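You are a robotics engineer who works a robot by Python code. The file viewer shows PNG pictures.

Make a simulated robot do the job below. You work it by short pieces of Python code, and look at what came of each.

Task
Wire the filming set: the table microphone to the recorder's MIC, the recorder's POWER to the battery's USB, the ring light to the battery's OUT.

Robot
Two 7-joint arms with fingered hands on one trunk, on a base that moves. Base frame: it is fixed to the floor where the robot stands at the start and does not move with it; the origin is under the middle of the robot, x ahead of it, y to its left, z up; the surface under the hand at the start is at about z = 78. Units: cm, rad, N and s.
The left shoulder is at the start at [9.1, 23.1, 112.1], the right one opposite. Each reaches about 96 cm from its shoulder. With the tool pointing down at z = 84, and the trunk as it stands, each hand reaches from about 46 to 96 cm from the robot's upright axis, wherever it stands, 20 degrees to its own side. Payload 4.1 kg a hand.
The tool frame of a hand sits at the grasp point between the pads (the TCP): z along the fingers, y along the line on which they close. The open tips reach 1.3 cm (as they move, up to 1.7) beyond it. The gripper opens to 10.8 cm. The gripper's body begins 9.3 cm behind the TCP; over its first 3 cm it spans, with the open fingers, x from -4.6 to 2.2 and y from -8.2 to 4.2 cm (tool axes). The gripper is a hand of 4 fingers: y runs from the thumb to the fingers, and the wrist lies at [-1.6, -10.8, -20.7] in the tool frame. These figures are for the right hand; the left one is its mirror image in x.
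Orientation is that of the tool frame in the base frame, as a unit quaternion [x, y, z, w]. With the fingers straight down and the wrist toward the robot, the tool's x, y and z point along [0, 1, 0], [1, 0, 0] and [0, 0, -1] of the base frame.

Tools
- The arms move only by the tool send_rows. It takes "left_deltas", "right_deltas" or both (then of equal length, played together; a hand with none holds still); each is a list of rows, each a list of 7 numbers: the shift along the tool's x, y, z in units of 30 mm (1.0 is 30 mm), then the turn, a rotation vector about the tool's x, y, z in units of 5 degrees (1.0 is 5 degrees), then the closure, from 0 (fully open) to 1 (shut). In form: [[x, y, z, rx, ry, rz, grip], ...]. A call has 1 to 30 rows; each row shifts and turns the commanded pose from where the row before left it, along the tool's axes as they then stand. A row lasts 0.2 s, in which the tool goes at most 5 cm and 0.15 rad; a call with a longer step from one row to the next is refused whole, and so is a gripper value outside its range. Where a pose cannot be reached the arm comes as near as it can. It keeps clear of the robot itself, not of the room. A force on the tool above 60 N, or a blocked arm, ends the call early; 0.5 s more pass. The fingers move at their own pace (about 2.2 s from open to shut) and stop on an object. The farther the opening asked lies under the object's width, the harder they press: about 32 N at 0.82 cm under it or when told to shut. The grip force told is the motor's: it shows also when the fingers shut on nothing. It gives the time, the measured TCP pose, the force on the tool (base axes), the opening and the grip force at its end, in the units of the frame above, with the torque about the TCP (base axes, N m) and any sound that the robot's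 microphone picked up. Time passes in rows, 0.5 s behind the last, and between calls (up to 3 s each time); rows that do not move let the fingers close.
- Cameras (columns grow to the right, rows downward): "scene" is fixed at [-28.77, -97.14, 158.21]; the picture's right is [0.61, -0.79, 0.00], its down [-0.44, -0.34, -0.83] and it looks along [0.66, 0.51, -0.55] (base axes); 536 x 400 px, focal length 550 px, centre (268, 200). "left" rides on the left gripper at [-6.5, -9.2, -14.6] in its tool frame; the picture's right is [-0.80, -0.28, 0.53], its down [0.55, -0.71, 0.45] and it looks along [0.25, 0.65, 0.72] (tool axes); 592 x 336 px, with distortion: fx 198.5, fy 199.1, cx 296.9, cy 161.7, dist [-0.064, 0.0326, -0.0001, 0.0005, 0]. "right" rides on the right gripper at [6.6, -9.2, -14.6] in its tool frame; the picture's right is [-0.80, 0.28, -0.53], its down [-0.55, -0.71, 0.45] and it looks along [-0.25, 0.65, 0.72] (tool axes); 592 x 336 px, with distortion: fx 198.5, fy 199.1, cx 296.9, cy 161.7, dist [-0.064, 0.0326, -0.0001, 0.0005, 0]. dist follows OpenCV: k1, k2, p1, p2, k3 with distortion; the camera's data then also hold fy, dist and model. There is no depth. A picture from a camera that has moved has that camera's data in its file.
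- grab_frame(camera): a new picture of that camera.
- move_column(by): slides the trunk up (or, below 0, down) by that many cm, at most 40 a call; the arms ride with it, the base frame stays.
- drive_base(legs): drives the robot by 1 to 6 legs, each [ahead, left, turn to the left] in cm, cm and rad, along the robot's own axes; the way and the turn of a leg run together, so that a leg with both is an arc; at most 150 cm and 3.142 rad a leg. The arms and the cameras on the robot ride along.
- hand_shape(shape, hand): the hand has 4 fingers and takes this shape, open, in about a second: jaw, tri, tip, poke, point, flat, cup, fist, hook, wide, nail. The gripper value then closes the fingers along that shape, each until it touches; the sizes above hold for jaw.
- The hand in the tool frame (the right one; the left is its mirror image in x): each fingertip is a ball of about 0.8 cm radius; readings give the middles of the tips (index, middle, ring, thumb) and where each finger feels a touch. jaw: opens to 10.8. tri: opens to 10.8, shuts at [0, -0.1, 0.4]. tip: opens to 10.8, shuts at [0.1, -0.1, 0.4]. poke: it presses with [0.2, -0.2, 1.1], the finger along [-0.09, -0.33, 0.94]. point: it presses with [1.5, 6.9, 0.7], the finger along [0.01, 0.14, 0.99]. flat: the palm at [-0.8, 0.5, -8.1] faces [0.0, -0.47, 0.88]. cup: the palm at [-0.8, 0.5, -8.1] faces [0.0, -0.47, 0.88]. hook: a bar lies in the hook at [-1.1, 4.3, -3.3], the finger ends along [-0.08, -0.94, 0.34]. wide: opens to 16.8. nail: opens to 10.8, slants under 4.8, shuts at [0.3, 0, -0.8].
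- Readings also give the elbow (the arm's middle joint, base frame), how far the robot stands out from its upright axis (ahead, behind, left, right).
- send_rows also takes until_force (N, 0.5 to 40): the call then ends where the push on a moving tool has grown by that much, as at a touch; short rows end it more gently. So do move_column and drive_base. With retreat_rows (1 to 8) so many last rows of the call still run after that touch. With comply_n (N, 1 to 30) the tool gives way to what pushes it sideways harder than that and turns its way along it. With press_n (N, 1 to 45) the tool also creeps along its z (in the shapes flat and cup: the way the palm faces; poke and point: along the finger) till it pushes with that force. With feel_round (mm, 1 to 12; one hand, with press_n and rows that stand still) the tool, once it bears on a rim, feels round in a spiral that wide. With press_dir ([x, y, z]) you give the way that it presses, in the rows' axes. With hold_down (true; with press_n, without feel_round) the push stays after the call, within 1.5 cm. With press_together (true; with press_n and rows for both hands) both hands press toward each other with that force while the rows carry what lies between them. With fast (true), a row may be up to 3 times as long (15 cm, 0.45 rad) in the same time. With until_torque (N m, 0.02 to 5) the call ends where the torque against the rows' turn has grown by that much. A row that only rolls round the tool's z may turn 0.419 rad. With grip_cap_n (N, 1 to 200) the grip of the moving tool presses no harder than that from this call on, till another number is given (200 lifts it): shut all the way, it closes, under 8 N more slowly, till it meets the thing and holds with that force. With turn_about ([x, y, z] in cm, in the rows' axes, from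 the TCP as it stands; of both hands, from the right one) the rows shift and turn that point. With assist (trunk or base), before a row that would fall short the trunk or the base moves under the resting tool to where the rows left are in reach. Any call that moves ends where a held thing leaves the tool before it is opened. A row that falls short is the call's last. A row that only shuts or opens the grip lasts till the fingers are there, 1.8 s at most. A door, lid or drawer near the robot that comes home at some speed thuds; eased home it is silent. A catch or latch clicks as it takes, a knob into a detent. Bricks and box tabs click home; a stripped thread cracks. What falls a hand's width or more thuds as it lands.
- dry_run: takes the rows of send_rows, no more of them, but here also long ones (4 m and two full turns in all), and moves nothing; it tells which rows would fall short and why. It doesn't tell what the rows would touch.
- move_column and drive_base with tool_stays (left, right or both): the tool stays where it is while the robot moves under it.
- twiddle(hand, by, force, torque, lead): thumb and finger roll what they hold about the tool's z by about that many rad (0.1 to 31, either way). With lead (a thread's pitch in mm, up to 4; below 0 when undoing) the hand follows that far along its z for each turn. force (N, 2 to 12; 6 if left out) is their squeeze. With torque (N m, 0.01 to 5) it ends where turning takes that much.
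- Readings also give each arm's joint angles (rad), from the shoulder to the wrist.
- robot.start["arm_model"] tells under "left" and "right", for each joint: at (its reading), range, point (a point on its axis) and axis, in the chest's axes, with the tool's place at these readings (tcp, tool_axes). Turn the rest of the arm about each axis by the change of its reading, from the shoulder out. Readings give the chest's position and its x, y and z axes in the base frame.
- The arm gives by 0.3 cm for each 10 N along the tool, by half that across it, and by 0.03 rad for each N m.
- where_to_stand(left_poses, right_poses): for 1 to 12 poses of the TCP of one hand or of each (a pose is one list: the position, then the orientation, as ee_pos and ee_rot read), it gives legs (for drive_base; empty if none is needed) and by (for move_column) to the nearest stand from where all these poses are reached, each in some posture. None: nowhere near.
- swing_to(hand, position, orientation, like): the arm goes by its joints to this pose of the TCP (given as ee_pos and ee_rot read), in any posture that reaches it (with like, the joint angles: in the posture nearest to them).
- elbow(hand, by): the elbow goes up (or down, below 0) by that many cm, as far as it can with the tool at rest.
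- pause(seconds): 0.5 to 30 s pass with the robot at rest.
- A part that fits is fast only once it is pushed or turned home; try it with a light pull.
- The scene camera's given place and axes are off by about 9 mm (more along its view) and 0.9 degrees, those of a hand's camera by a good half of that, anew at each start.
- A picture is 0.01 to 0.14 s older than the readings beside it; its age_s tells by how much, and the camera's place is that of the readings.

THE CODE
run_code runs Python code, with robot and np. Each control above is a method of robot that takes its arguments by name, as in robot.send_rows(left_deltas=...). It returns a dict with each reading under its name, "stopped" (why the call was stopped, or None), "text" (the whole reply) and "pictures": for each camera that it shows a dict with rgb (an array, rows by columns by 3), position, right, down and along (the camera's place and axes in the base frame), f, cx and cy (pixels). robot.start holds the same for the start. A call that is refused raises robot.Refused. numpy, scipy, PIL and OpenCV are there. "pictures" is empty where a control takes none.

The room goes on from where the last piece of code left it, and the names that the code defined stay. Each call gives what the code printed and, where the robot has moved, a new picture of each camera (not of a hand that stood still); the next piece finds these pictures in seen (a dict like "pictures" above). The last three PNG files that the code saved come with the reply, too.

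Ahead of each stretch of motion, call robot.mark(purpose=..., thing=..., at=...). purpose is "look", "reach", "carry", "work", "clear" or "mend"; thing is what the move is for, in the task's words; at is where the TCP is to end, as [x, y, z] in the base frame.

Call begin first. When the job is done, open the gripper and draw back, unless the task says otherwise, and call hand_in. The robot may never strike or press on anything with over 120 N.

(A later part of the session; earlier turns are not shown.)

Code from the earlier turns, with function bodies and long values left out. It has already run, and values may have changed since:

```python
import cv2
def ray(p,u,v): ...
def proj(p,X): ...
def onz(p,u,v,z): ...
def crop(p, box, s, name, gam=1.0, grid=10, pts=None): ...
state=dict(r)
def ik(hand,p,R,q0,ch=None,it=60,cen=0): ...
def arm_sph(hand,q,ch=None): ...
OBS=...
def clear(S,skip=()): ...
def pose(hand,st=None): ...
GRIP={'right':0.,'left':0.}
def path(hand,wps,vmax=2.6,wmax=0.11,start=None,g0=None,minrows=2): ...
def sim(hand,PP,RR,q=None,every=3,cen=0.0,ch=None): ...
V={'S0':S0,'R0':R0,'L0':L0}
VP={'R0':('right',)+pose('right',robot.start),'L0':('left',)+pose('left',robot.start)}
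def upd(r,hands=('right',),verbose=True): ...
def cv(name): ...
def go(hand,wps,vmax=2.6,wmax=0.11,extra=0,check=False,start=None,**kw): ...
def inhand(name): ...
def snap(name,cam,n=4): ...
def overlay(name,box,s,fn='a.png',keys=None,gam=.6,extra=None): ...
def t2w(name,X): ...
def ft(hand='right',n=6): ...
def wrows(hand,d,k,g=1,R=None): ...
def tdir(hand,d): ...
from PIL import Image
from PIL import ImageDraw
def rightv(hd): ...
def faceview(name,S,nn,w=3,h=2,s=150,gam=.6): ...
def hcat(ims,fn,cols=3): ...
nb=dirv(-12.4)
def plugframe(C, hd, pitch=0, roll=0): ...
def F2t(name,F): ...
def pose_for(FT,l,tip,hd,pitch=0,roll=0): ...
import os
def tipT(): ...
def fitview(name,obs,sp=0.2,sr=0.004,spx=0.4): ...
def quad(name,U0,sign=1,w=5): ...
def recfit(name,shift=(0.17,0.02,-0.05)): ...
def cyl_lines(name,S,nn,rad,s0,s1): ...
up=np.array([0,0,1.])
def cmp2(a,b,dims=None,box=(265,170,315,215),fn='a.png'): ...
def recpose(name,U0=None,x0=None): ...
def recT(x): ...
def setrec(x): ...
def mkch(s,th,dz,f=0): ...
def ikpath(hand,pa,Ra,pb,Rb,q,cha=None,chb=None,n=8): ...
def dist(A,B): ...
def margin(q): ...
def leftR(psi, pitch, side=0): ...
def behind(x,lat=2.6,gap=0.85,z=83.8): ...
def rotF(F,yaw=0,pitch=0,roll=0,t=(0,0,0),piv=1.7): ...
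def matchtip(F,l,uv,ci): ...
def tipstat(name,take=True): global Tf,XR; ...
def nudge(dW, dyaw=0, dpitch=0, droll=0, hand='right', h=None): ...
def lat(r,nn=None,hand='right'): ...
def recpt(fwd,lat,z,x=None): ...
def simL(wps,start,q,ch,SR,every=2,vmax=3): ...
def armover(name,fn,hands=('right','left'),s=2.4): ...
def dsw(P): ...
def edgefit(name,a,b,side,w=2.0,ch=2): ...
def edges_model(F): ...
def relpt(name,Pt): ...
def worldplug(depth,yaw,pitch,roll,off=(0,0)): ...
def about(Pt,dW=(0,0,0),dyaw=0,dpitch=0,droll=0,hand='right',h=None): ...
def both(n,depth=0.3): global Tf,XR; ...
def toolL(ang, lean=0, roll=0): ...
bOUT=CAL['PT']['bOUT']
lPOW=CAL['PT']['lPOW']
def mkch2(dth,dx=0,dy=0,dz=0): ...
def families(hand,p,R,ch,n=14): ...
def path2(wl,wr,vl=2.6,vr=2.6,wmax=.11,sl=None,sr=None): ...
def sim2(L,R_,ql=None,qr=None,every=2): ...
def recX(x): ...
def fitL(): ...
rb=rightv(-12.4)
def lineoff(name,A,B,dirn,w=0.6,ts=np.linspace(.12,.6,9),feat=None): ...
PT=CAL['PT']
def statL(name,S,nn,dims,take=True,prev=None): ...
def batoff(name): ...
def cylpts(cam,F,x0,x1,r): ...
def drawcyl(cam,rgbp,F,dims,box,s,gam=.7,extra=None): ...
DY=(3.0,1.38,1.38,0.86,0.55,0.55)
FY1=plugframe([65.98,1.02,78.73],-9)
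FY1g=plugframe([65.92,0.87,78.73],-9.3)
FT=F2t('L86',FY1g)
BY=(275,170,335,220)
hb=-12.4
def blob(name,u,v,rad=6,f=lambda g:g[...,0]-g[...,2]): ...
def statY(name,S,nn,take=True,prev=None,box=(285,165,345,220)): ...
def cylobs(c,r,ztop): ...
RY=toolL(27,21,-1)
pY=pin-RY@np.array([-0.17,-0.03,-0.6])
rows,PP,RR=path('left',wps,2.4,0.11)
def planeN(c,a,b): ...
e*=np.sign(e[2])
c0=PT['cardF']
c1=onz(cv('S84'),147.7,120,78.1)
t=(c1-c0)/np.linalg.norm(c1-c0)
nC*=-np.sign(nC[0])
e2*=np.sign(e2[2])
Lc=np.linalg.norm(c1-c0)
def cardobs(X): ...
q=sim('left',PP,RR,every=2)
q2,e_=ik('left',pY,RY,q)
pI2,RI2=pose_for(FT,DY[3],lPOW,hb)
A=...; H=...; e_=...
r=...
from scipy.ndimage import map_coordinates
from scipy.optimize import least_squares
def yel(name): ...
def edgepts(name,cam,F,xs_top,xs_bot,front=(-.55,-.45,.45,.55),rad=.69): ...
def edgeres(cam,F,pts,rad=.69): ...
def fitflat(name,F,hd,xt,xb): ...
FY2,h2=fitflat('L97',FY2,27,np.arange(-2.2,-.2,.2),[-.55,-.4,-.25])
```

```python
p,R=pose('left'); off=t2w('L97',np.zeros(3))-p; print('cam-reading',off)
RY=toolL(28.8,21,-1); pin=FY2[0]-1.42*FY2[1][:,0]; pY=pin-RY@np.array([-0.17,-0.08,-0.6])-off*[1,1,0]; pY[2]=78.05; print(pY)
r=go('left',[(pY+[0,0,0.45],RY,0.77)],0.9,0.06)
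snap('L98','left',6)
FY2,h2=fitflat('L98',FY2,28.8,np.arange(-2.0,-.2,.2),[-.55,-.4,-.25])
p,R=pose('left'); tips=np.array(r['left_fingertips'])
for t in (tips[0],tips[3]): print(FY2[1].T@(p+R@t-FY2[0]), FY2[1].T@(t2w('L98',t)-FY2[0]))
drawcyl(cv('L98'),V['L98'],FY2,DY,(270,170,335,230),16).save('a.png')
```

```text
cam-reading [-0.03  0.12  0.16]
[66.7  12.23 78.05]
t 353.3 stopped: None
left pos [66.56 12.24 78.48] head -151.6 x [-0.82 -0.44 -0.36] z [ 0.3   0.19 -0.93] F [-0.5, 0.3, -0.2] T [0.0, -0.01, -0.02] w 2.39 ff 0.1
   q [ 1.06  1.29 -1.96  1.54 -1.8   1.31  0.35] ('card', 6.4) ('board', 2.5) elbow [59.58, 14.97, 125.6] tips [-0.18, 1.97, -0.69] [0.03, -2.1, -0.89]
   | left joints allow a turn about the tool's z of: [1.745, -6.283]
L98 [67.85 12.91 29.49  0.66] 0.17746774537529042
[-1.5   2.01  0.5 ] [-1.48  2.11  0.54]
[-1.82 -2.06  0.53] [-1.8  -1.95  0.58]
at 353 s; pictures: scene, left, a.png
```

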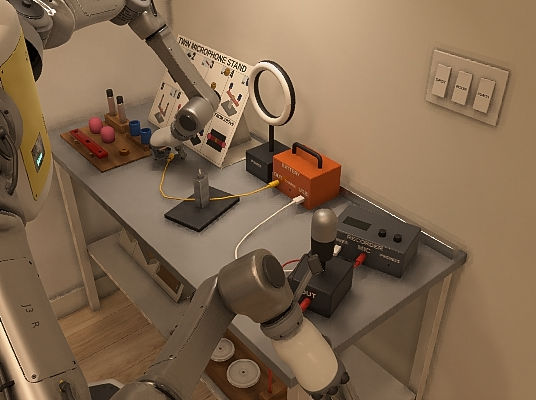

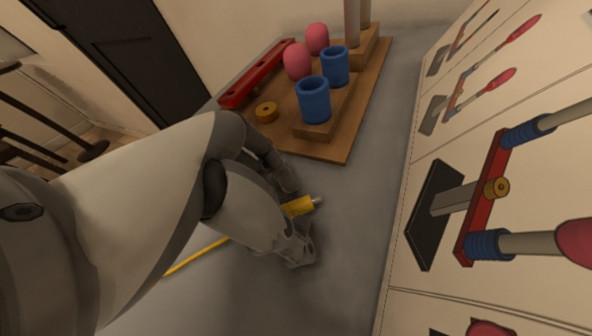

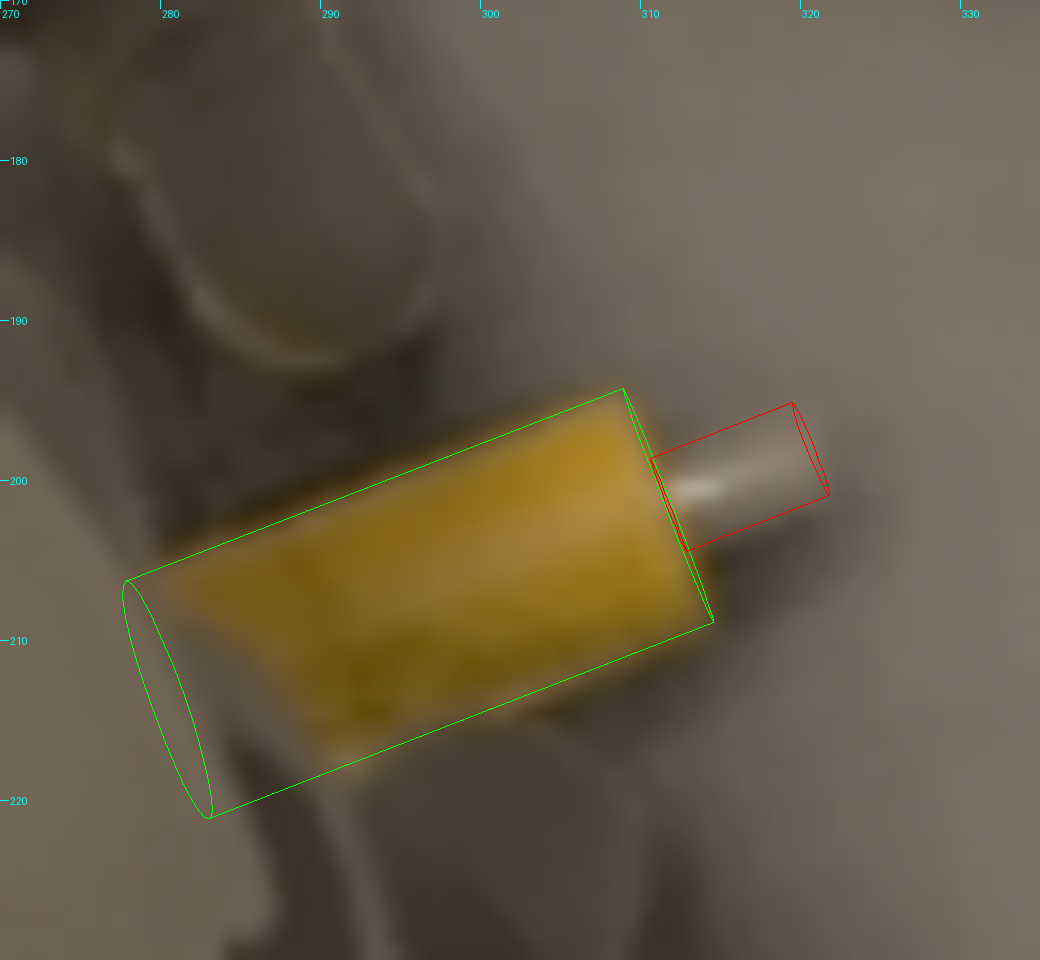

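```python
r=robot.send_rows(left_deltas=wrows('left',0.13*FY2[1][:,0]+np.array([0,0,-0.2]),1,g=0.77)+[[0,0,0,0,0,0,0.77]]*7,press_n=3,press_dir=tdir('left',[0,0,-1])); upd(r,('left',))
robot.mark(purpose='work',thing="ring light's lead (yellow), second plug: pinch",at=list(map(float,pose('left')[0])))
r=robot.send_rows(left_deltas=[[0,0,0,0,0,0,1]]*8,grip_cap_n=5,press_n=3,press_dir=tdir('left',[0,0,-1])); upd(r,('left',)); GRIP['left']=1
snap('L99','left',6)
FY2g,h2=fitflat('L99',FY2,29,np.arange(-2.0,-.2,.2),[-.45,-.3])
drawcyl(cv('L99'),V['L99'],FY2g,DY,(270,170,335,230),16).save('a.png')
FT1=FT; print(F2t('L99',FY2g),FT1)
```

```text
t 355.2 stopped: None
left pos [66.58 12.27 78.16] head -151.5 x [-0.82 -0.45 -0.36] z [ 0.3   0.19 -0.93] F [0.0, 0.2, 1.7] T [0.02, 0.03, -0.03] w 2.56 ff 0.1
   q [ 1.05  1.29 -1.96  1.52 -1.8   1.3   0.34] ('ring', 7.1) ('board', 2.2) elbow [59.79, 15.13, 125.35] tips [-0.12, 1.99, -0.7] [0.03, -2.1, -0.89]
   | left_mean force: [0.38, -0.22, 2.14]
   | left_touch: [-, -, -, [0.55, -1.54, -0.06]]
   | right_mean force: [-0.14, -0.1, -0.09]
   | left joints allow a turn about the tool's z of: [1.745, -6.283]
t 357.2 stopped: None
left pos [66.7  12.22 78.11] head -151.5 x [-0.82 -0.45 -0.36] z [ 0.3   0.19 -0.93] F [-0.1, -0.1, 2.0] T [0.0, 0.0, 0.0] w 1.07 ff 5.3
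   q [ 1.05  1.29 -1.96  1.52 -1.8   1.3   0.34] ('ring', 7.0) ('board', 2.2) elbow [59.22, 14.99, 125.15] tips [-0.28, 1.16, -0.82] [-0.16, -1.47, -0.87]
   | left_mean force: [0.25, -0.18, 2.56]
   | left_touch: [[-0.28, 0.73, -0.61], -, -, [0.04, -0.7, -0.67]]
   | right_mean force: [-0.15, -0.12, -0.01]
   | left joints allow a turn about the tool's z of: [1.745, -6.283]
L99 [67.92 12.94 29.95  0.67] 0.2724815535208173
(array([-1.49, -0.08, -0.23]), array([[-0.93,  0.02, -0.35],
       [ 0.02,  1.  ,  0.02],
       [ 0.35,  0.01, -0.93]])) (array([-1.51, -0.13, -0.19]), array([[-0.93, -0.  , -0.36],
       [-0.01,  1.  ,  0.01],
       [ 0.36,  0.02, -0.93]]))
at 357 s; pictures: scene, left, a.png
```

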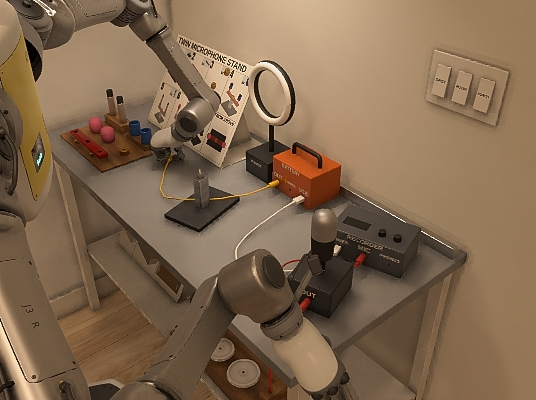

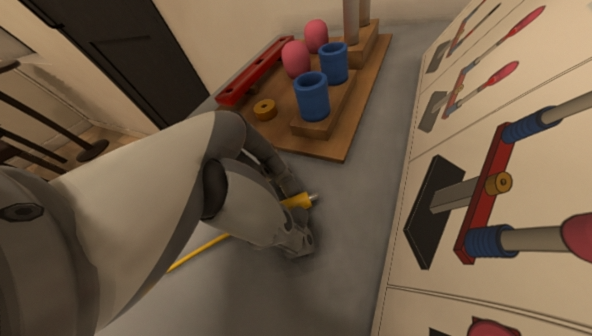

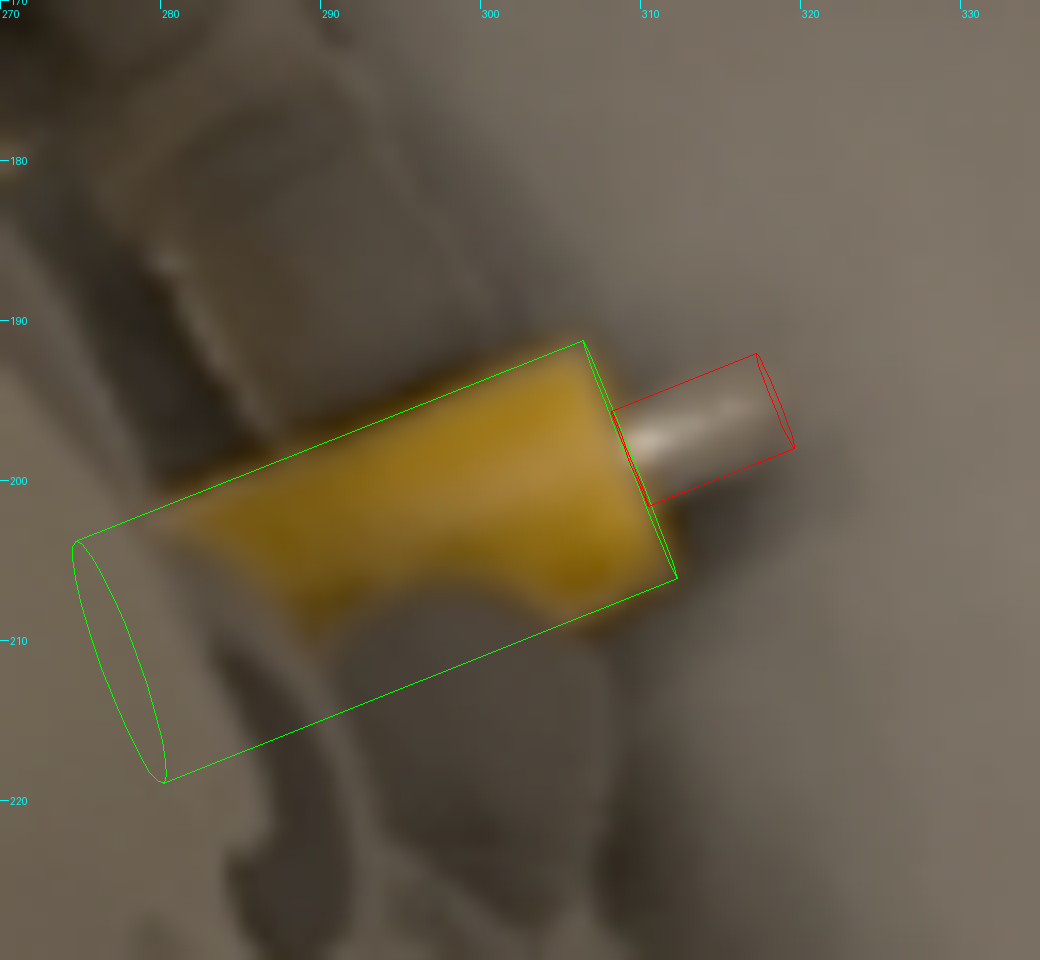

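```python
FT=F2t('L99',FY2g)
snap('S99','scene',16)
names=[]
for n in V:
    if n[0] in 'LR' and n in VP or n in('L0','R0','L1','R1'):
        try:
            c=cv(n); d=lPOW-c['position']; uv=proj(c,lPOW[None])[0]
            if d@c['along']>0 and 0<uv[0]<592 and 0<uv[1]<336: names.append((round(float(np.linalg.norm(d)),1),round(float(np.degrees(np.arcsin(d@nb/np.linalg.norm(d))))),n,uv.round()))
        except Exception as ex: pass
print(sorted(names)[:40])
hcat([faceview('S99',lPOW,nb,6,3.5,55,.45),faceview('S99',bOUT,nb,6,3.5,55,.45)],'a.png',2)
pI2,RI2=pose_for(FT,DY[3],lPOW,hb); p,R=pose('left'); pre=pI2-3.7*nb+[0,0,.1]
wps=[(p+[0,-.2,2.5],R,1),(np.array([66.3,6,84.5]),toolL(17,21,-1),1),(np.array([66.3,-5,85]),toolL(-4,21,-1),1),(pre+[-.2,2.0,2.2],RI2,1),(pre,RI2,1)]
rows,PP,RR=path('left',wps,2.0,0.09); print(len(rows),pre); q=sim('left',PP,RR,every=2)
```

```text
[(23.3, -1, 'L93', array([284., 138.])), (23.3, 0, 'L96', array([283., 138.])), (23.4, 0, 'L94', array([285., 138.])), (23.4, 0, 'L95', array([284., 137.])), (23.4, 1, 'L92', array([288., 136.])), (23.4, 2, 'L90', array([291., 134.])), (23.4, 2, 'L91', array([291., 135.])), (23.6, 4, 'L89', array([299., 132.])), (24.0, 12, 'L88', array([326., 121.])), (31.7, -1, 'L83', array([272.,  96.])), (31.7, 0, 'L81', array([275.,  96.])), (31.8, 0, 'L80', array([274.,  96.])), (31.8, 1, 'L78', array([274.,  96.])), (31.9, -1, 'L82', array([273.,  96.])), (31.9, 1, 'L79', array([272.,  97.])), (31.9, 2, 'L76', array([276.,  95.])), (31.9, 2, 'L77', array([274.,  95.])), (32.0, 3, 'L75', array([281.,  92.])), (32.0, 3, 'L75b', array([281.,  92.])), (37.5, 19, 'L74', array([300.,  50.])), (37.7, 20, 'L73', array([301.,  54.])), (38.9, 54, 'R23', array([309.,   9.])), (39.0, 54, 'R24', array([308.,   6.])), (41.7,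 49, 'R22', array([287.,  46.])), (42.8, 19, 'L72', array([299., 100.])), (43.8, 23, 'L0', array([373., 190.])), (47.8, 40, 'R5', array([457., 140.])), (47.9, 40, 'R4', array([453., 142.])), (49.2, 39, 'R3', array([432., 152.])), (50.0, 38, 'R6', array([425., 155.])), (52.3, 50, 'R25', array([34., 26.])), (55.5, 35, 'R2', array([372., 175.])), (60.7, 16, 'L1', array([389., 212.])), (60.8, 16, 'L54', array([389., 212.])), (62.7, 30, 'R0', array([160.,  59.])), (75.5, 25, 'R1', array([159., 107.]))]
21 [ 67.86 -13.69  80.3 ]
2 [66.7 12.2 79.6] [ 1.07  1.31 -1.96  1.55 -1.79  1.33  0.34] 0.01 ('ring', 6.7) ('board', 3.2) [ 60.  15. 126.]
4 [66.6 11.  82.2] [ 1.13  1.34 -1.96  1.64 -1.82  1.37  0.34] 0.0 ('ring', 6.7) ('board', 5.5) [ 60.  16. 128.]
6 [66.4  7.7 84.1] [ 1.19  1.32 -1.96  1.72 -1.86  1.43  0.34] 0.0 ('ring', 6.9) ('ring', 8.8) [ 60.  15. 129.]
8 [66.3  4.5 84.6] [ 1.22  1.28 -1.96  1.75 -1.9   1.46  0.34] 0.0 ('ring', 7.6) ('ring', 8.4) [ 61.  13. 129.]
10 [66.3  1.1 84.8] [ 1.25  1.22 -1.96  1.77 -1.94  1.48  0.32] 0.0 ('post', 7.7) ('post', 8.0) [ 61.  10. 129.]
12 [66.3 -2.3 85. ] [ 1.28  1.16 -1.95  1.79 -1.98  1.5   0.29] 0.0 ('post', 6.5) ('post', 6.4) [ 62.   8. 128.]
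14 [66.3 -5.6 85. ] [ 1.3   1.11 -1.95  1.79 -2.01  1.51  0.26] 0.0 ('post', 5.8) ('post', 4.9) [ 62.   6. 128.]
16 [67.  -8.8 84.1] [ 1.3   1.04 -1.94  1.73 -2.03  1.5   0.22] 0.0 ('post', 5.3) ('post', 3.9) [ 62.   3. 127.]
18 [ 67.7 -11.7  82.5] [ 1.3   0.97 -1.94  1.67 -2.05  1.48  0.17] 0.0 ('post', 4.8) ('card', 3.3) [ 62.   1. 126.]
20 [ 67.8 -13.5  80.6] [ 1.27  0.91 -1.93  1.59 -2.05  1.47  0.16] 0.02 ('post', 4.4) ('card', 1.9) [ 62.  -1. 124.]
21 [ 67.9 -13.7  80.3] [ 1.27  0.9  -1.93  1.58 -2.05  1.47  0.15] 0.0 ('post', 4.4) ('card', 1.7) [ 62.  -1. 124.]
at 357 s; pictures: a.png
```

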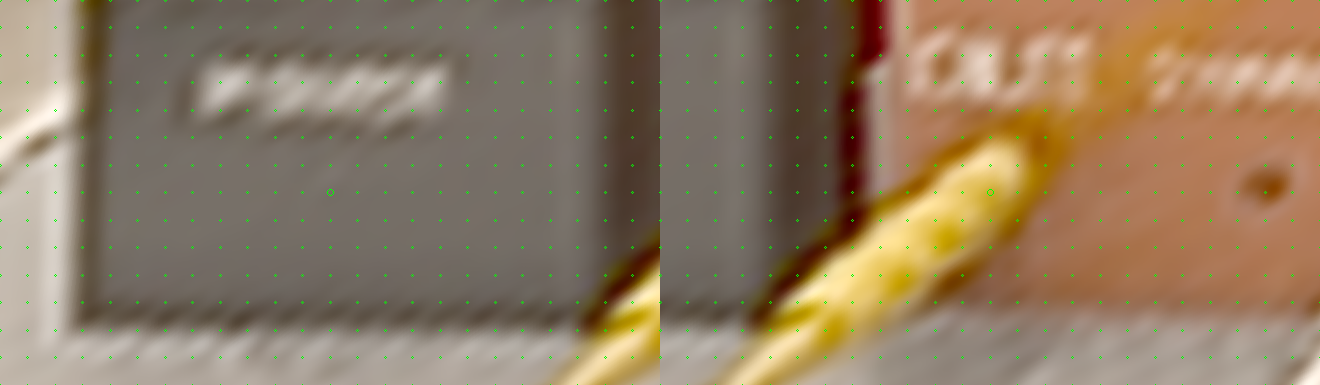

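```python
def _mk():
    tt=(c1-c0)/np.linalg.norm(c1-c0); cc0=c0.copy(); ee=e2.copy(); nn=nC.copy(); LL=Lc
    def f(X):
        D=X-cc0; a=D@tt; b=D@ee; n=D@nn
        return np.sqrt(np.maximum(np.maximum(-a,a-LL),0)**2+np.maximum(b-31,0)**2+np.maximum(n,0)**2)
    return f
OBS['card']=_mk()
def facestretch(name,S,nn,w=3.5,h=3,s=60,span=14):
    c=cv(name); l=np.array([nn[1],-nn[0],0]); a=(np.arange(int(2*w*s))+.5)/s-w; b=h-(np.arange(int(2*h*s))+.5)/s
    X=S+a[None,:,None]*l+b[:,None,None]*up; uv=proj(c,X.reshape(-1,3)).reshape(len(b),len(a),2).astype(np.float32)-.5
    g=cv2.remap(c['rgb'].astype(np.float32).mean(2),uv[...,0],uv[...,1],cv2.INTER_CUBIC); m=np.median(g[len(b)//3:2*len(b)//3,len(a)//4:3*len(a)//4])
    im=Image.fromarray(np.clip(128+(g-m)/span*128,0,255).astype(np.uint8)).convert('RGB'); d=ImageDraw.Draw(im)
    for i in np.arange(-3,3.1,.5):
        for j in np.arange(-2.5,2.6,.5):
            x,y=(i+w)*s,(h-j)*s; rr=3 if i==0 and j==0 else 1; d.ellipse([x-rr,y-rr,x+rr,y+rr],outline=(0,255,0))
    d.text((4,4),name,fill=(255,0,0)); return im
hcat([facestretch(n,lPOW,nb) for n in('S99','R23','R24','R22','R5','R4','L88','L74','L73')],'a.png',3)
q=sim('left',PP,RR,every=3)
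```

```text
3 [66.7 11.9 81. ] [ 1.1   1.33 -1.96  1.59 -1.8   1.35  0.34] 0.0 ('ring', 6.7) ('board', 4.1) [ 60.  16. 127.]
6 [66.4  7.7 84.1] [ 1.19  1.32 -1.96  1.72 -1.86  1.43  0.34] 0.0 ('ring', 6.9) ('card', 7.6) [ 60.  15. 129.]
9 [66.3  2.8 84.8] [ 1.24  1.25 -1.96  1.76 -1.92  1.47  0.33] 0.0 ('ring', 8.0) ('card', 7.4) [ 61.  12. 129.]
12 [66.3 -2.3 85. ] [ 1.28  1.16 -1.95  1.79 -1.98  1.5   0.29] 0.0 ('post', 6.5) ('post', 6.4) [ 62.   8. 128.]
15 [66.6 -7.2 84.7] [ 1.3   1.07 -1.95  1.77 -2.02  1.51  0.24] 0.0 ('post', 5.6) ('post', 4.3) [ 62.   5. 128.]
18 [ 67.7 -11.7  82.5] [ 1.3   0.97 -1.94  1.67 -2.05  1.48  0.17] 0.0 ('post', 4.8) ('post', 3.5) [ 62.   1. 126.]
21 [ 67.9 -13.7  80.3] [ 1.27  0.9  -1.93  1.58 -2.05  1.47  0.15] 0.0 ('post', 4.4) ('post', 3.4) [ 62.  -1. 124.]
at 357 s; pictures: a.png
```

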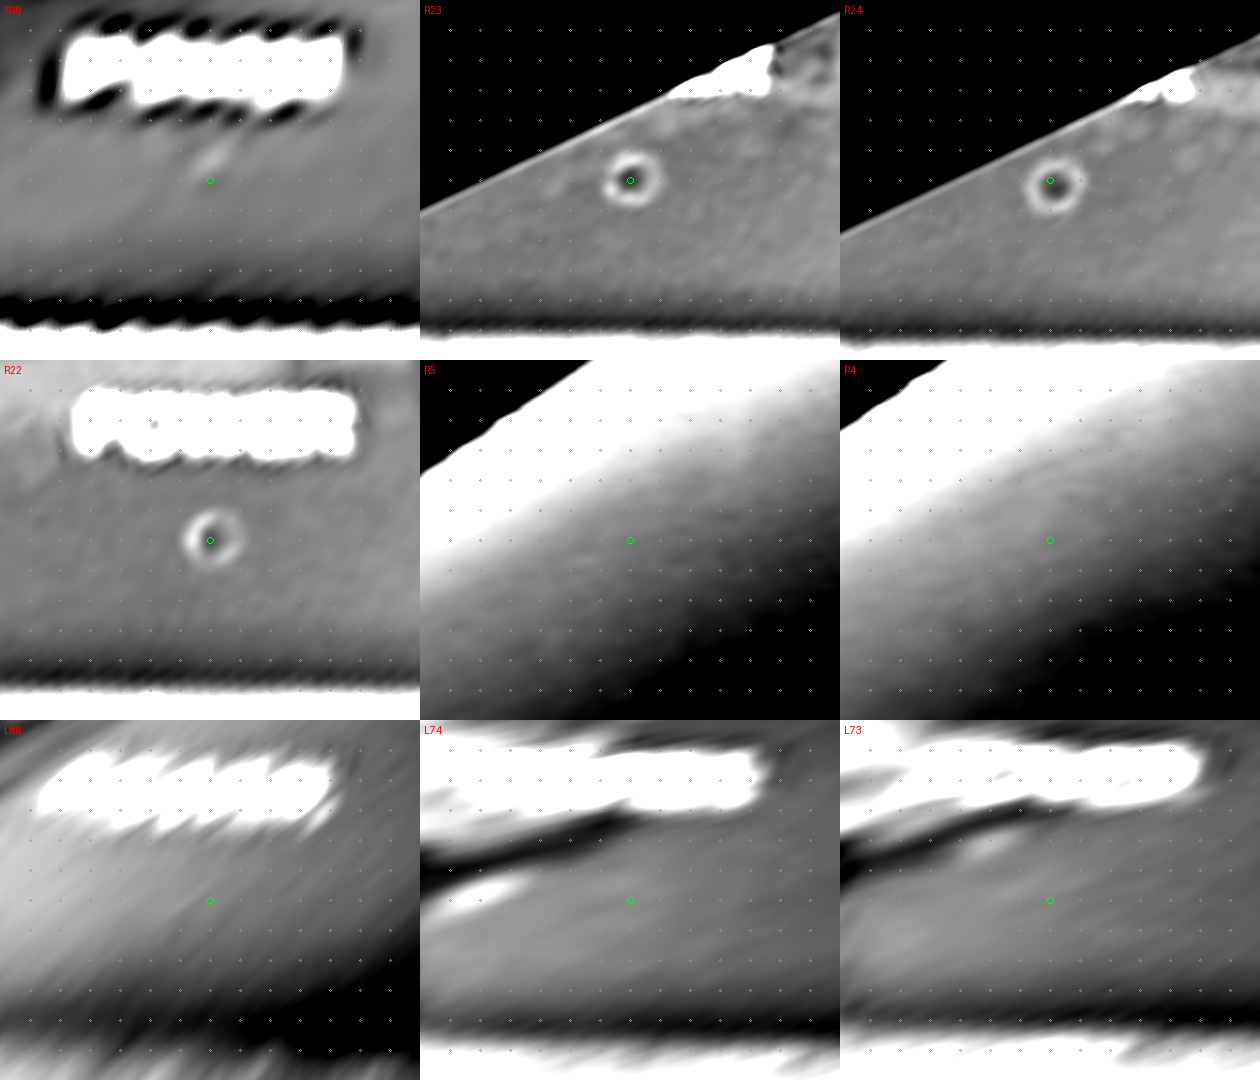

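```python
robot.mark(purpose='carry',thing="ring light's lead, second plug, to the ring light's POWER",at=list(map(float,pre)))
rows,PP,RR=path('left',wps,1.9,0.085)
r=robot.send_rows(left_deltas=[[0,0,0,0,0,0,1]]*2+rows,grip_cap_n=22); upd(r,('left',))
snap('L100','left',16); snap('S100','scene',6)
hcat([drawcyl(inhand(n),V[n],FT,DY,BY,11) for n in('L99','L100')],'a.png',2)
overlay('L100',(280,110,440,270),7,'b.png')
hcat([facestretch('L100',lPOW,nb,s=90),facestretch('L100',lPOW,nb,s=90,span=70)],'c.png',2)
```

```text
t 362.5 stopped: None
left pos [ 67.76 -13.71  80.1 ] head 166.2 x [-0.91  0.22 -0.36] z [ 0.35 -0.06 -0.93] F [-0.9, -0.3, -0.7] T [0.0, 0.03, -0.01] w 0.82 ff 9.9
   q [ 1.26  0.91 -1.92  1.59 -2.06  1.48  0.16] ('post', 4.1) ('post', 3.1) elbow [61.59, -0.87, 124.07] tips [-0.32, 1.09, -0.65] [-0.11, -1.29, -0.91]
   | left_touch: [[-0.19, 0.75, -0.61], -, -, [-0.03, -0.7, -0.75]]
   | left joints allow a turn about the tool's z of: [1.396, -6.109]
at 362 s; pictures: scene, left, a.png, b.png, c.png
```

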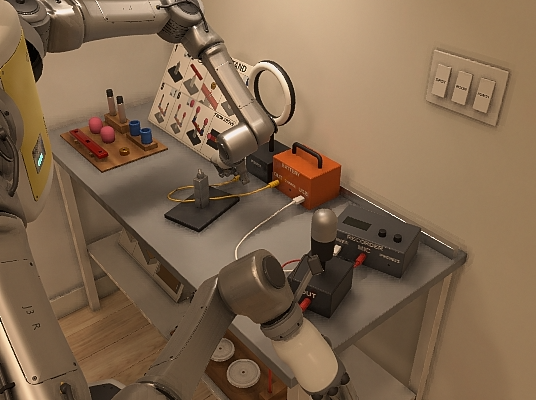

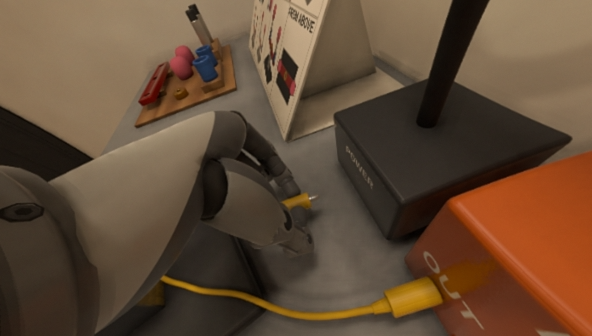

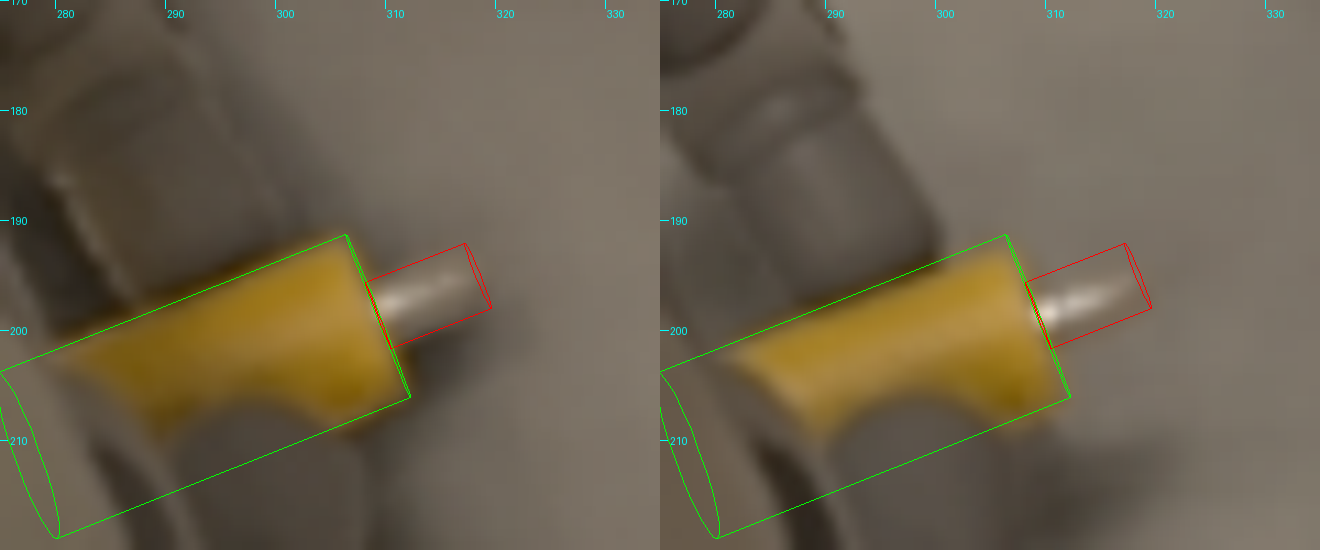

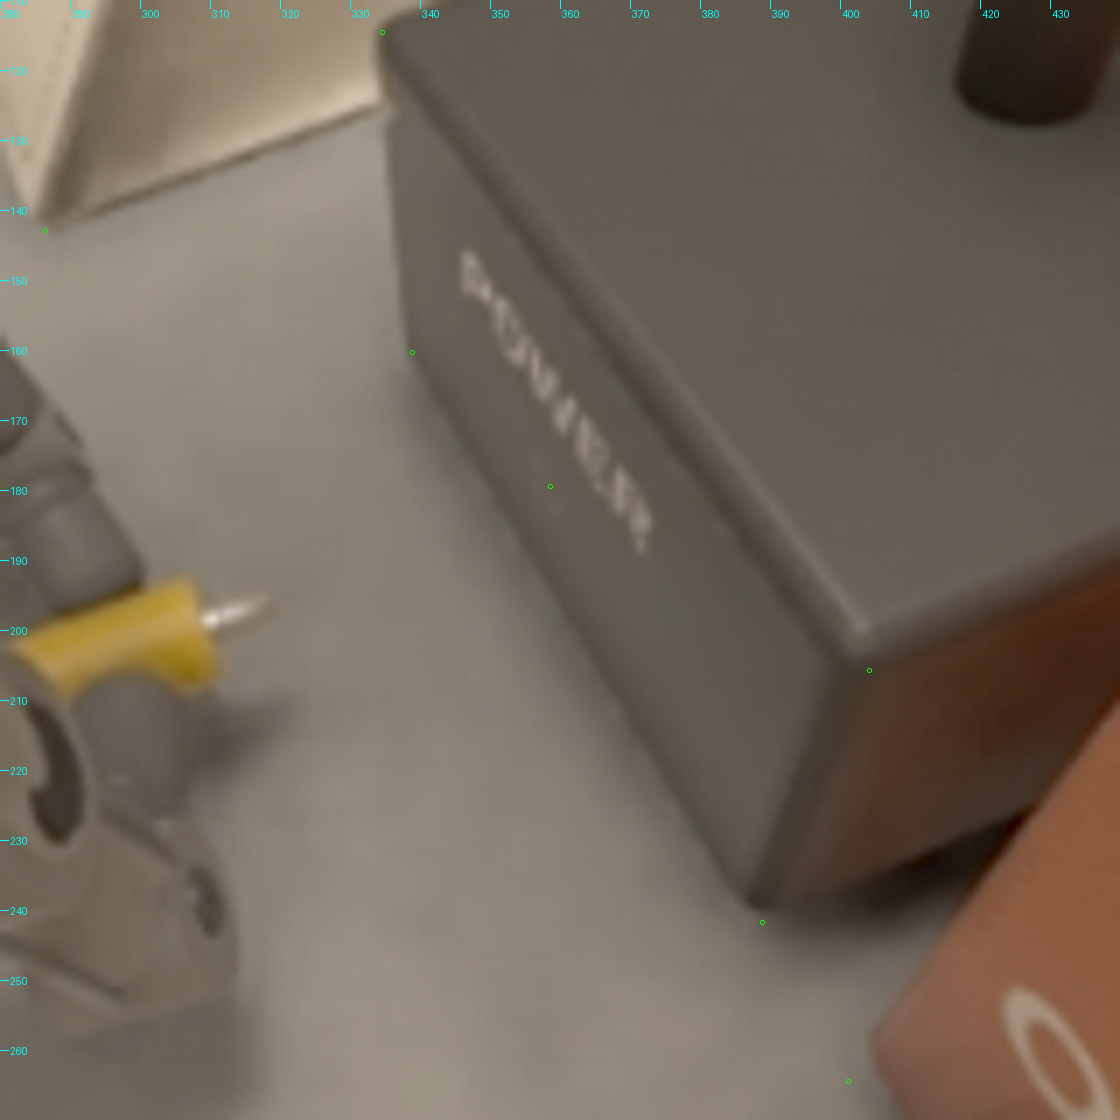

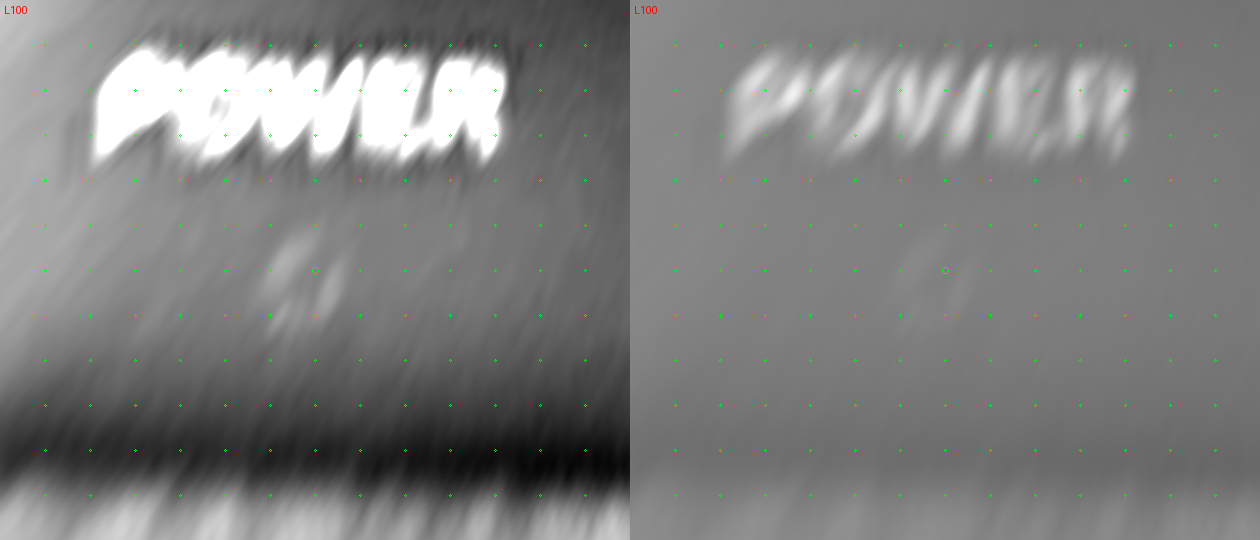

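```python
c=cv('L100'); uv=proj(c,(lPOW-0.15*rb-0.12*up)[None])[0]; SP=onz(c,*uv,80.94); print(SP,(SP-lPOW)@nb,(SP-lPOW)@rb)
pts=edgepts('L100',inhand('L100'),FT,np.arange(-2.0,-.2,.2),[-.45,-.3])
s=least_squares(lambda v:edgeres(inhand('L100'),rotF(FT,yaw=v[2],t=(v[0],v[1],0),piv=1.4),pts,.66),[0,0,0.]); print(s.x,np.abs(s.fun).max())
FT=rotF(FT,yaw=s.x[2]*.5,t=(0,s.x[1],0),piv=1.4)
d=t2w('L100',tipT())-SP; p,R=pose('left'); print('tip',d@nb,d@rb,d[2],'axis',R@FT[1][:,0],np.degrees(np.arctan2(*(R@FT[1][:,0])[[1,0]])), (p+R@tipT()-SP))
Pn,Rn=about(tipT(),dW=(-d@nb-0.5)*nb+(-d@rb-0.04)*rb+up*(-0.5*d[2]-0.5*(p+R@tipT()-SP)[2]),dyaw=-12.4-np.degrees(np.arctan2(*(R@FT[1][:,0])[[1,0]])),hand='left',h=hb)
print(Pn-p)
r=go('left',[(Pn,Rn,1)],1.2)
statY('L101',SP,nb,prev='L100')
hcat([facestretch('L101',SP,nb,s=90),facestretch('L101',SP,nb,s=90,span=70)],'c.png',2)
```

```text
[ 73.55 -14.98  80.94] -0.04027778690296961 -0.07772045990122652
[-0.03 -0.04 -1.49] 0.2425524418747509
tip -3.7206310609615687 -0.005793296370518646 -0.20612111464375005 axis [ 0.97 -0.22  0.  ] -12.948558703220648 [-3.71  0.63 -0.09]
[ 3.15 -0.68  0.15]
t 364.7 stopped: None
left pos [ 70.98 -14.1   80.31] head 166.6 x [-0.91  0.22 -0.36] z [ 0.36 -0.06 -0.93] F [0.2, 1.1, -0.7] T [0.0, 0.01, 0.04] w 0.82 ff 10.1
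   q [ 1.26  0.91 -1.91  1.5  -2.05  1.44  0.08] ('ring', 5.7) ('ringbase', 2.1) elbow [61.7, -1.09, 123.5] tips [-0.32, 1.09, -0.65] [-0.11, -1.29, -0.91]
   | left_touch: [[-0.19, 0.71, -0.64], -, -, [-0.12, -0.66, -0.66]]
   | left joints allow a turn about the tool's z of: [1.396, -6.283]
L101 tip(cam) fwd -0.52 right -0.20 up 0.08 | (reading) -0.53 -0.14 0.12
at 365 s; pictures: scene, left, a.png, c.png
```

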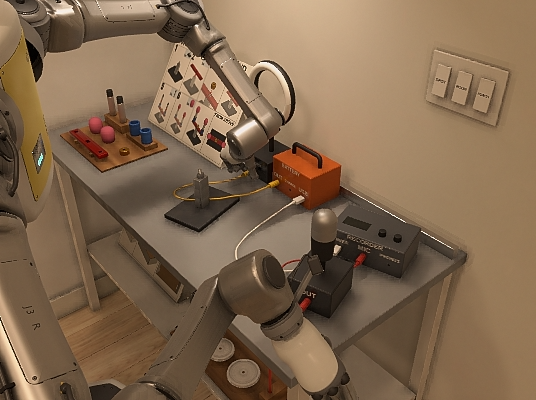

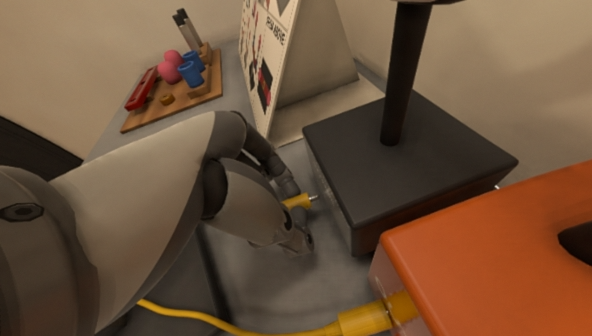

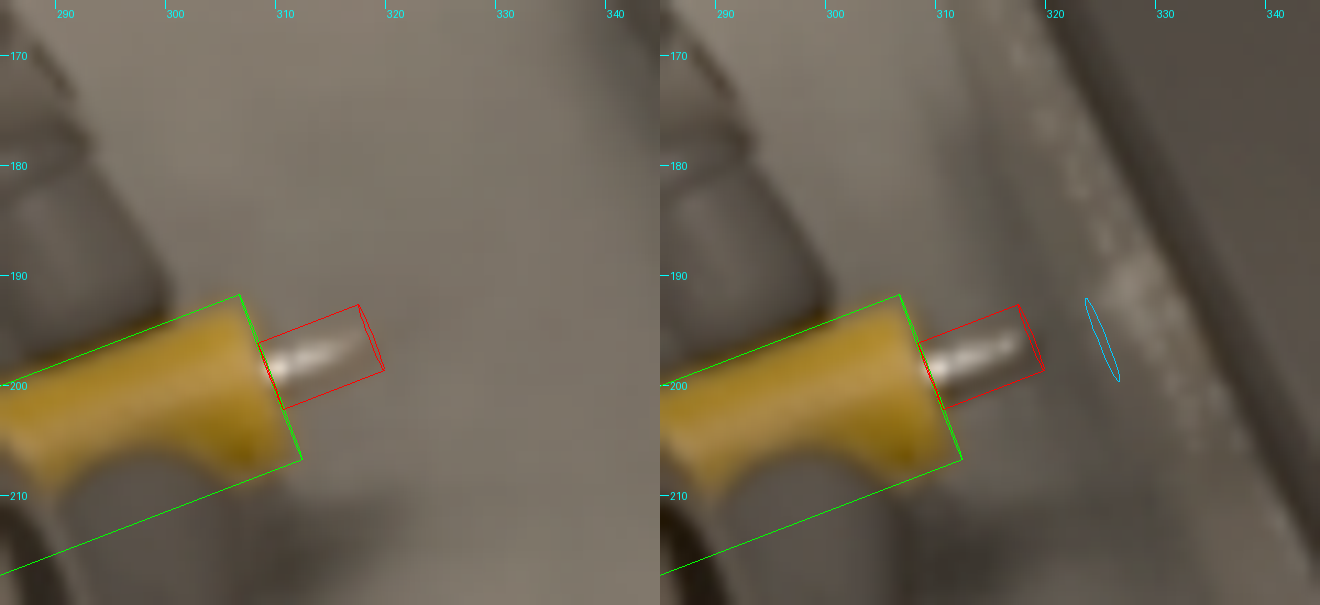

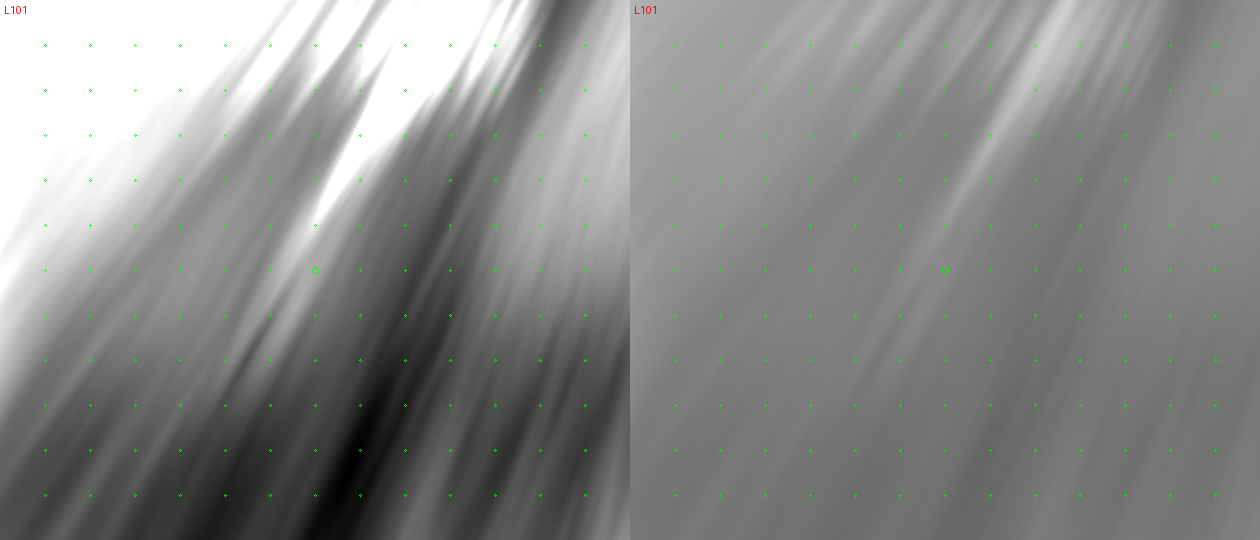

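```python
def topimg(name,z=85.1,s=40,dz=0):
    c=cv(name); a=np.arange(-7,7,1/s); b=np.arange(12,-1.5,-1/s); X=lPOW+a[None,:,None]*rb+b[:,None,None]*nb; X[...,2]=z
    uv=proj(c,X.reshape(-1,3)).reshape(len(b),len(a),2).astype(np.float32)-.5
    return cv2.remap(c['rgb'],uv[...,0],uv[...,1],cv2.INTER_CUBIC)
def topshow(names):
    ims=[]
    for n in names:
        im=Image.fromarray((255*(topimg(n)/255.)**.55).astype(np.uint8)); d=ImageDraw.Draw(im)
        for i in range(-6,7):
            for j in range(-1,12): x,y=(i+7)*40,(12-j)*40; d.ellipse([x-1,y-1,x+1,y+1],fill=(0,255,0))
        ims.append(im)
    hcat(ims,'a.png',2)
topshow(['L100','L101'])
def topedges(name):
    g=cv2.GaussianBlur(topimg(name).astype(np.float32).mean(2),(0,0),1.5); a=np.arange(-7,7,1/40); b=np.arange(12,-1.5,-1/40)
    def edge(pr,xs,lo,hi,sg):
        d=sg*np.gradient(pr); m=(xs>lo)&(xs<hi); d=np.clip(d[m]-.5*d[m].max(),0,None); return float((d*xs[m]).sum()/d.sum())
    Lf=edge(g[(b>1)&(b<5)].mean(0),a,-5.6,-4,-1); Rt=edge(g[(b>1)&(b<4)].mean(0),a,4.3,5.4,-1); Fr=edge(g[:,(a>-2)&(a<3)].mean(1),b,-.3,.8,-1)
    print(name,'left %.2f right %.2f front %.2f'%(Lf,Rt,Fr)); return np.array([Lf,Rt,Fr])
E0=topedges('L100'); E1=topedges('L101')
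```

```text
L100 left -4.53 right 4.87 front 0.06
L101 left -4.78 right 4.69 front 0.28
at 365 s; pictures: a.png
```

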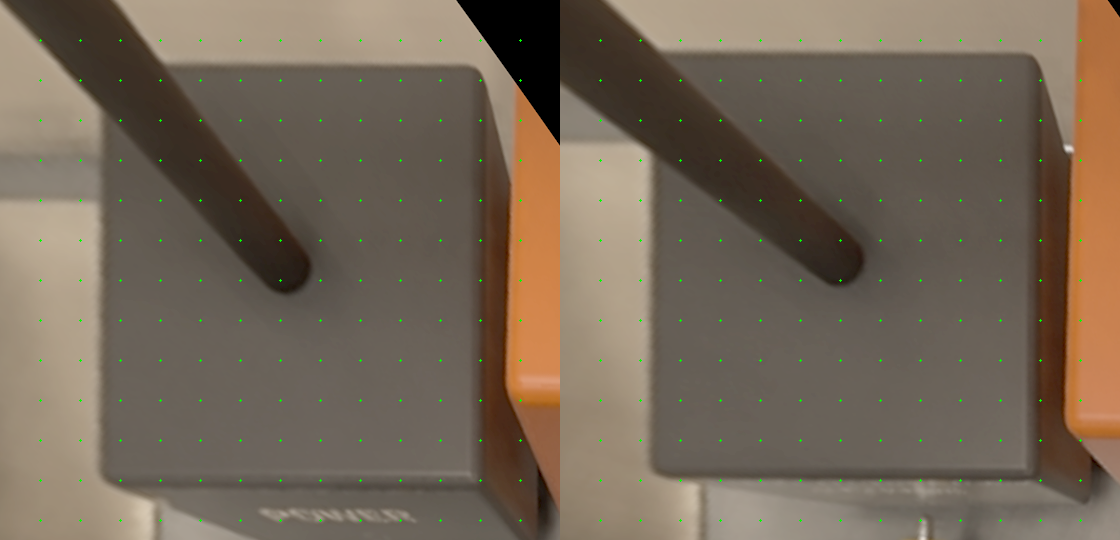

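```python
robot.mark(purpose='work',thing="ring light's lead into the ring light's POWER",at=list(map(float,pI2+0.86*nb)))
r=robot.send_rows(left_deltas=wrows('left',0.3*nb,1)+[[0,0,0,0,0,0,1]]*9,press_n=2.5,press_dir=tdir('left',nb),grip_cap_n=24); upd(r,('left',)); lat(r,nb,'left')
statY('L102',SP,nb,prev='L101'); topedges('L102')
print(state['left_contact_force'])
```

```text
t 367.3 stopped: None
left pos [ 71.58 -14.34  80.3 ] head 166.4 x [-0.91  0.22 -0.36] z [ 0.36 -0.06 -0.93] F [-1.8, -0.5, 0.8] T [0.0, -0.03, 0.0] w 0.82 ff 25.0
   q [ 1.26  0.9  -1.91  1.47 -2.05  1.44  0.06] ('ring', 5.1) ('ringbase', 1.5) elbow [61.47, -0.95, 123.74] tips [-0.41, 1.05, -0.82] [-0.14, -1.19, -1.07]
   | left_mean force: [-1.15, -0.1, 0.12]
   | left_touch: [[-0.34, 0.59, -0.59], -, -, [-0.12, -0.69, -0.74]]
   | right_mean force: [-0.09, 0.17, 0.0]
   | left joints allow a turn about the tool's z of: [1.396, -6.283]
   mean F fwd -1.1 right 0.3 up 0.1
L102 tip(cam) fwd 0.14 right -0.23 up 0.10 | (reading) 0.11 -0.03 0.12
L102 left -4.83 right 4.62 front 0.22
[-1.8, -0.5, 0.8]
at 367 s; pictures: scene, left, a.png
```

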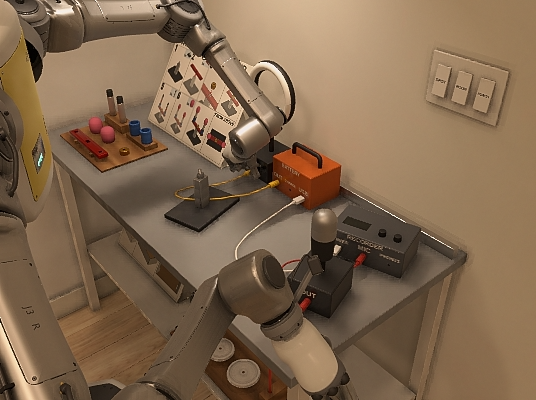

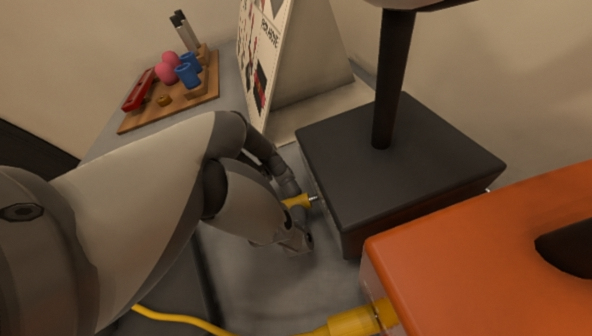

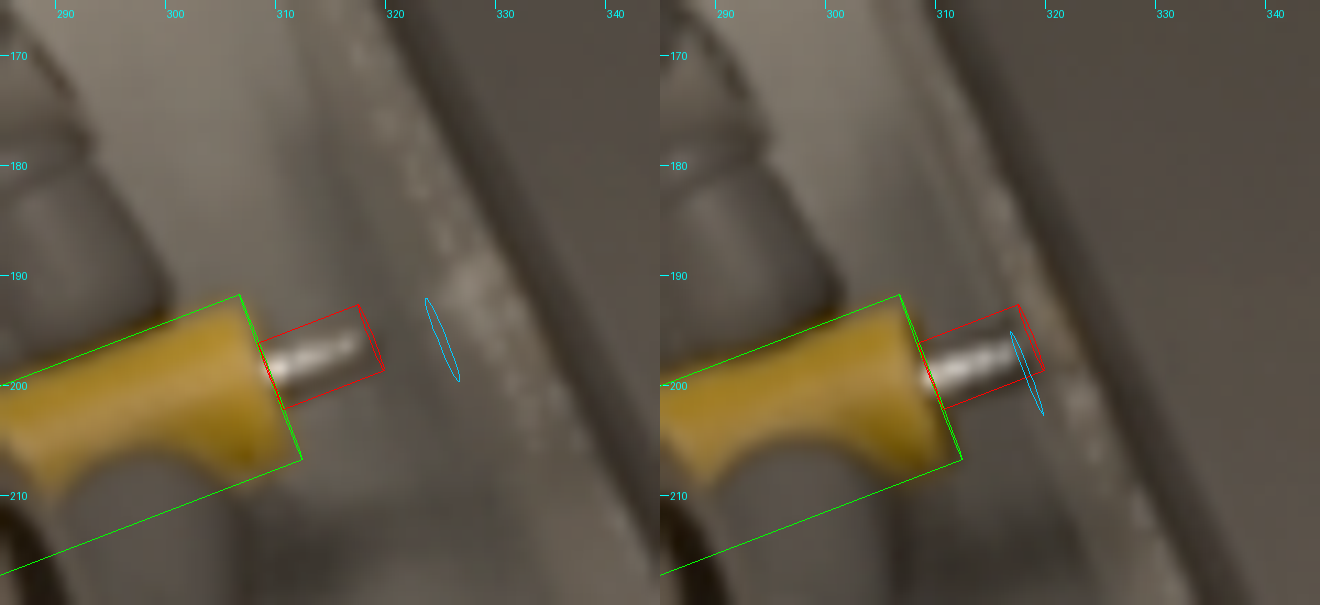

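```python
F,T=ft('left',4); print('fwd %.2f right %.2f up %.2f'%(F@nb,F@rb,F[2]))
def refit(name,F0=None):
    F0=F0 or FT; pts=edgepts(name,inhand(name),F0,np.arange(-2.0,-.2,.2),[-.4,-.3])
    s=least_squares(lambda v:edgeres(inhand(name),rotF(F0,yaw=v[2],t=(v[0],v[1],0),piv=1.4),pts,v[3]),[0,0,0.,.66]); print(name,'fwd,left,yaw,rad',s.x,np.abs(s.fun).max()); return s.x
for n in('L100','L101','L102'): refit(n)
for n in('L88','L89','L90','L91','L92'): refit(n,FT1)
hcat([crop(V[n],(298,183,333,213),20,'tmp.png',.7) for n in('L90','L102')],'a.png',2); os.remove('tmp.png')
```

```text
F [-2.54  0.11  0.07] T(Ncm) [-1.5  -3.5   0.25] touch [[[-0.23, 0.61, -0.69], None, None, [-0.24, -0.73, -0.69]], [[-0.26, 0.67, -0.65], None, None, [-0.2, -0.71, -0.69]]]
fwd -2.51 right 0.44 up 0.07
L100 fwd,left,yaw,rad [-0.03  0.01 -1.44  0.65] 0.07369073719852182
L101 fwd,left,yaw,rad [-0.03  0.01 -0.91  0.65] 0.06605585203396025
L102 fwd,left,yaw,rad [-0.03  0.04 -2.91  0.63] 0.3417971488686842
L88 fwd,left,yaw,rad [-0.06  0.06 -2.34  0.64] 0.16137722741677862
L89 fwd,left,yaw,rad [-0.06  0.03 -2.13  0.66] 0.1801006074639
L90 fwd,left,yaw,rad [-0.01  0.13 -1.85  0.67] 0.23625940285906416
L91 fwd,left,yaw,rad [-0.07  0.07  0.05  0.66] 0.23973717025785063
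L92 fwd,left,yaw,rad [-0.14  0.05  0.99  0.68] 0.240228251215989
at 369 s; pictures: scene, a.png
```

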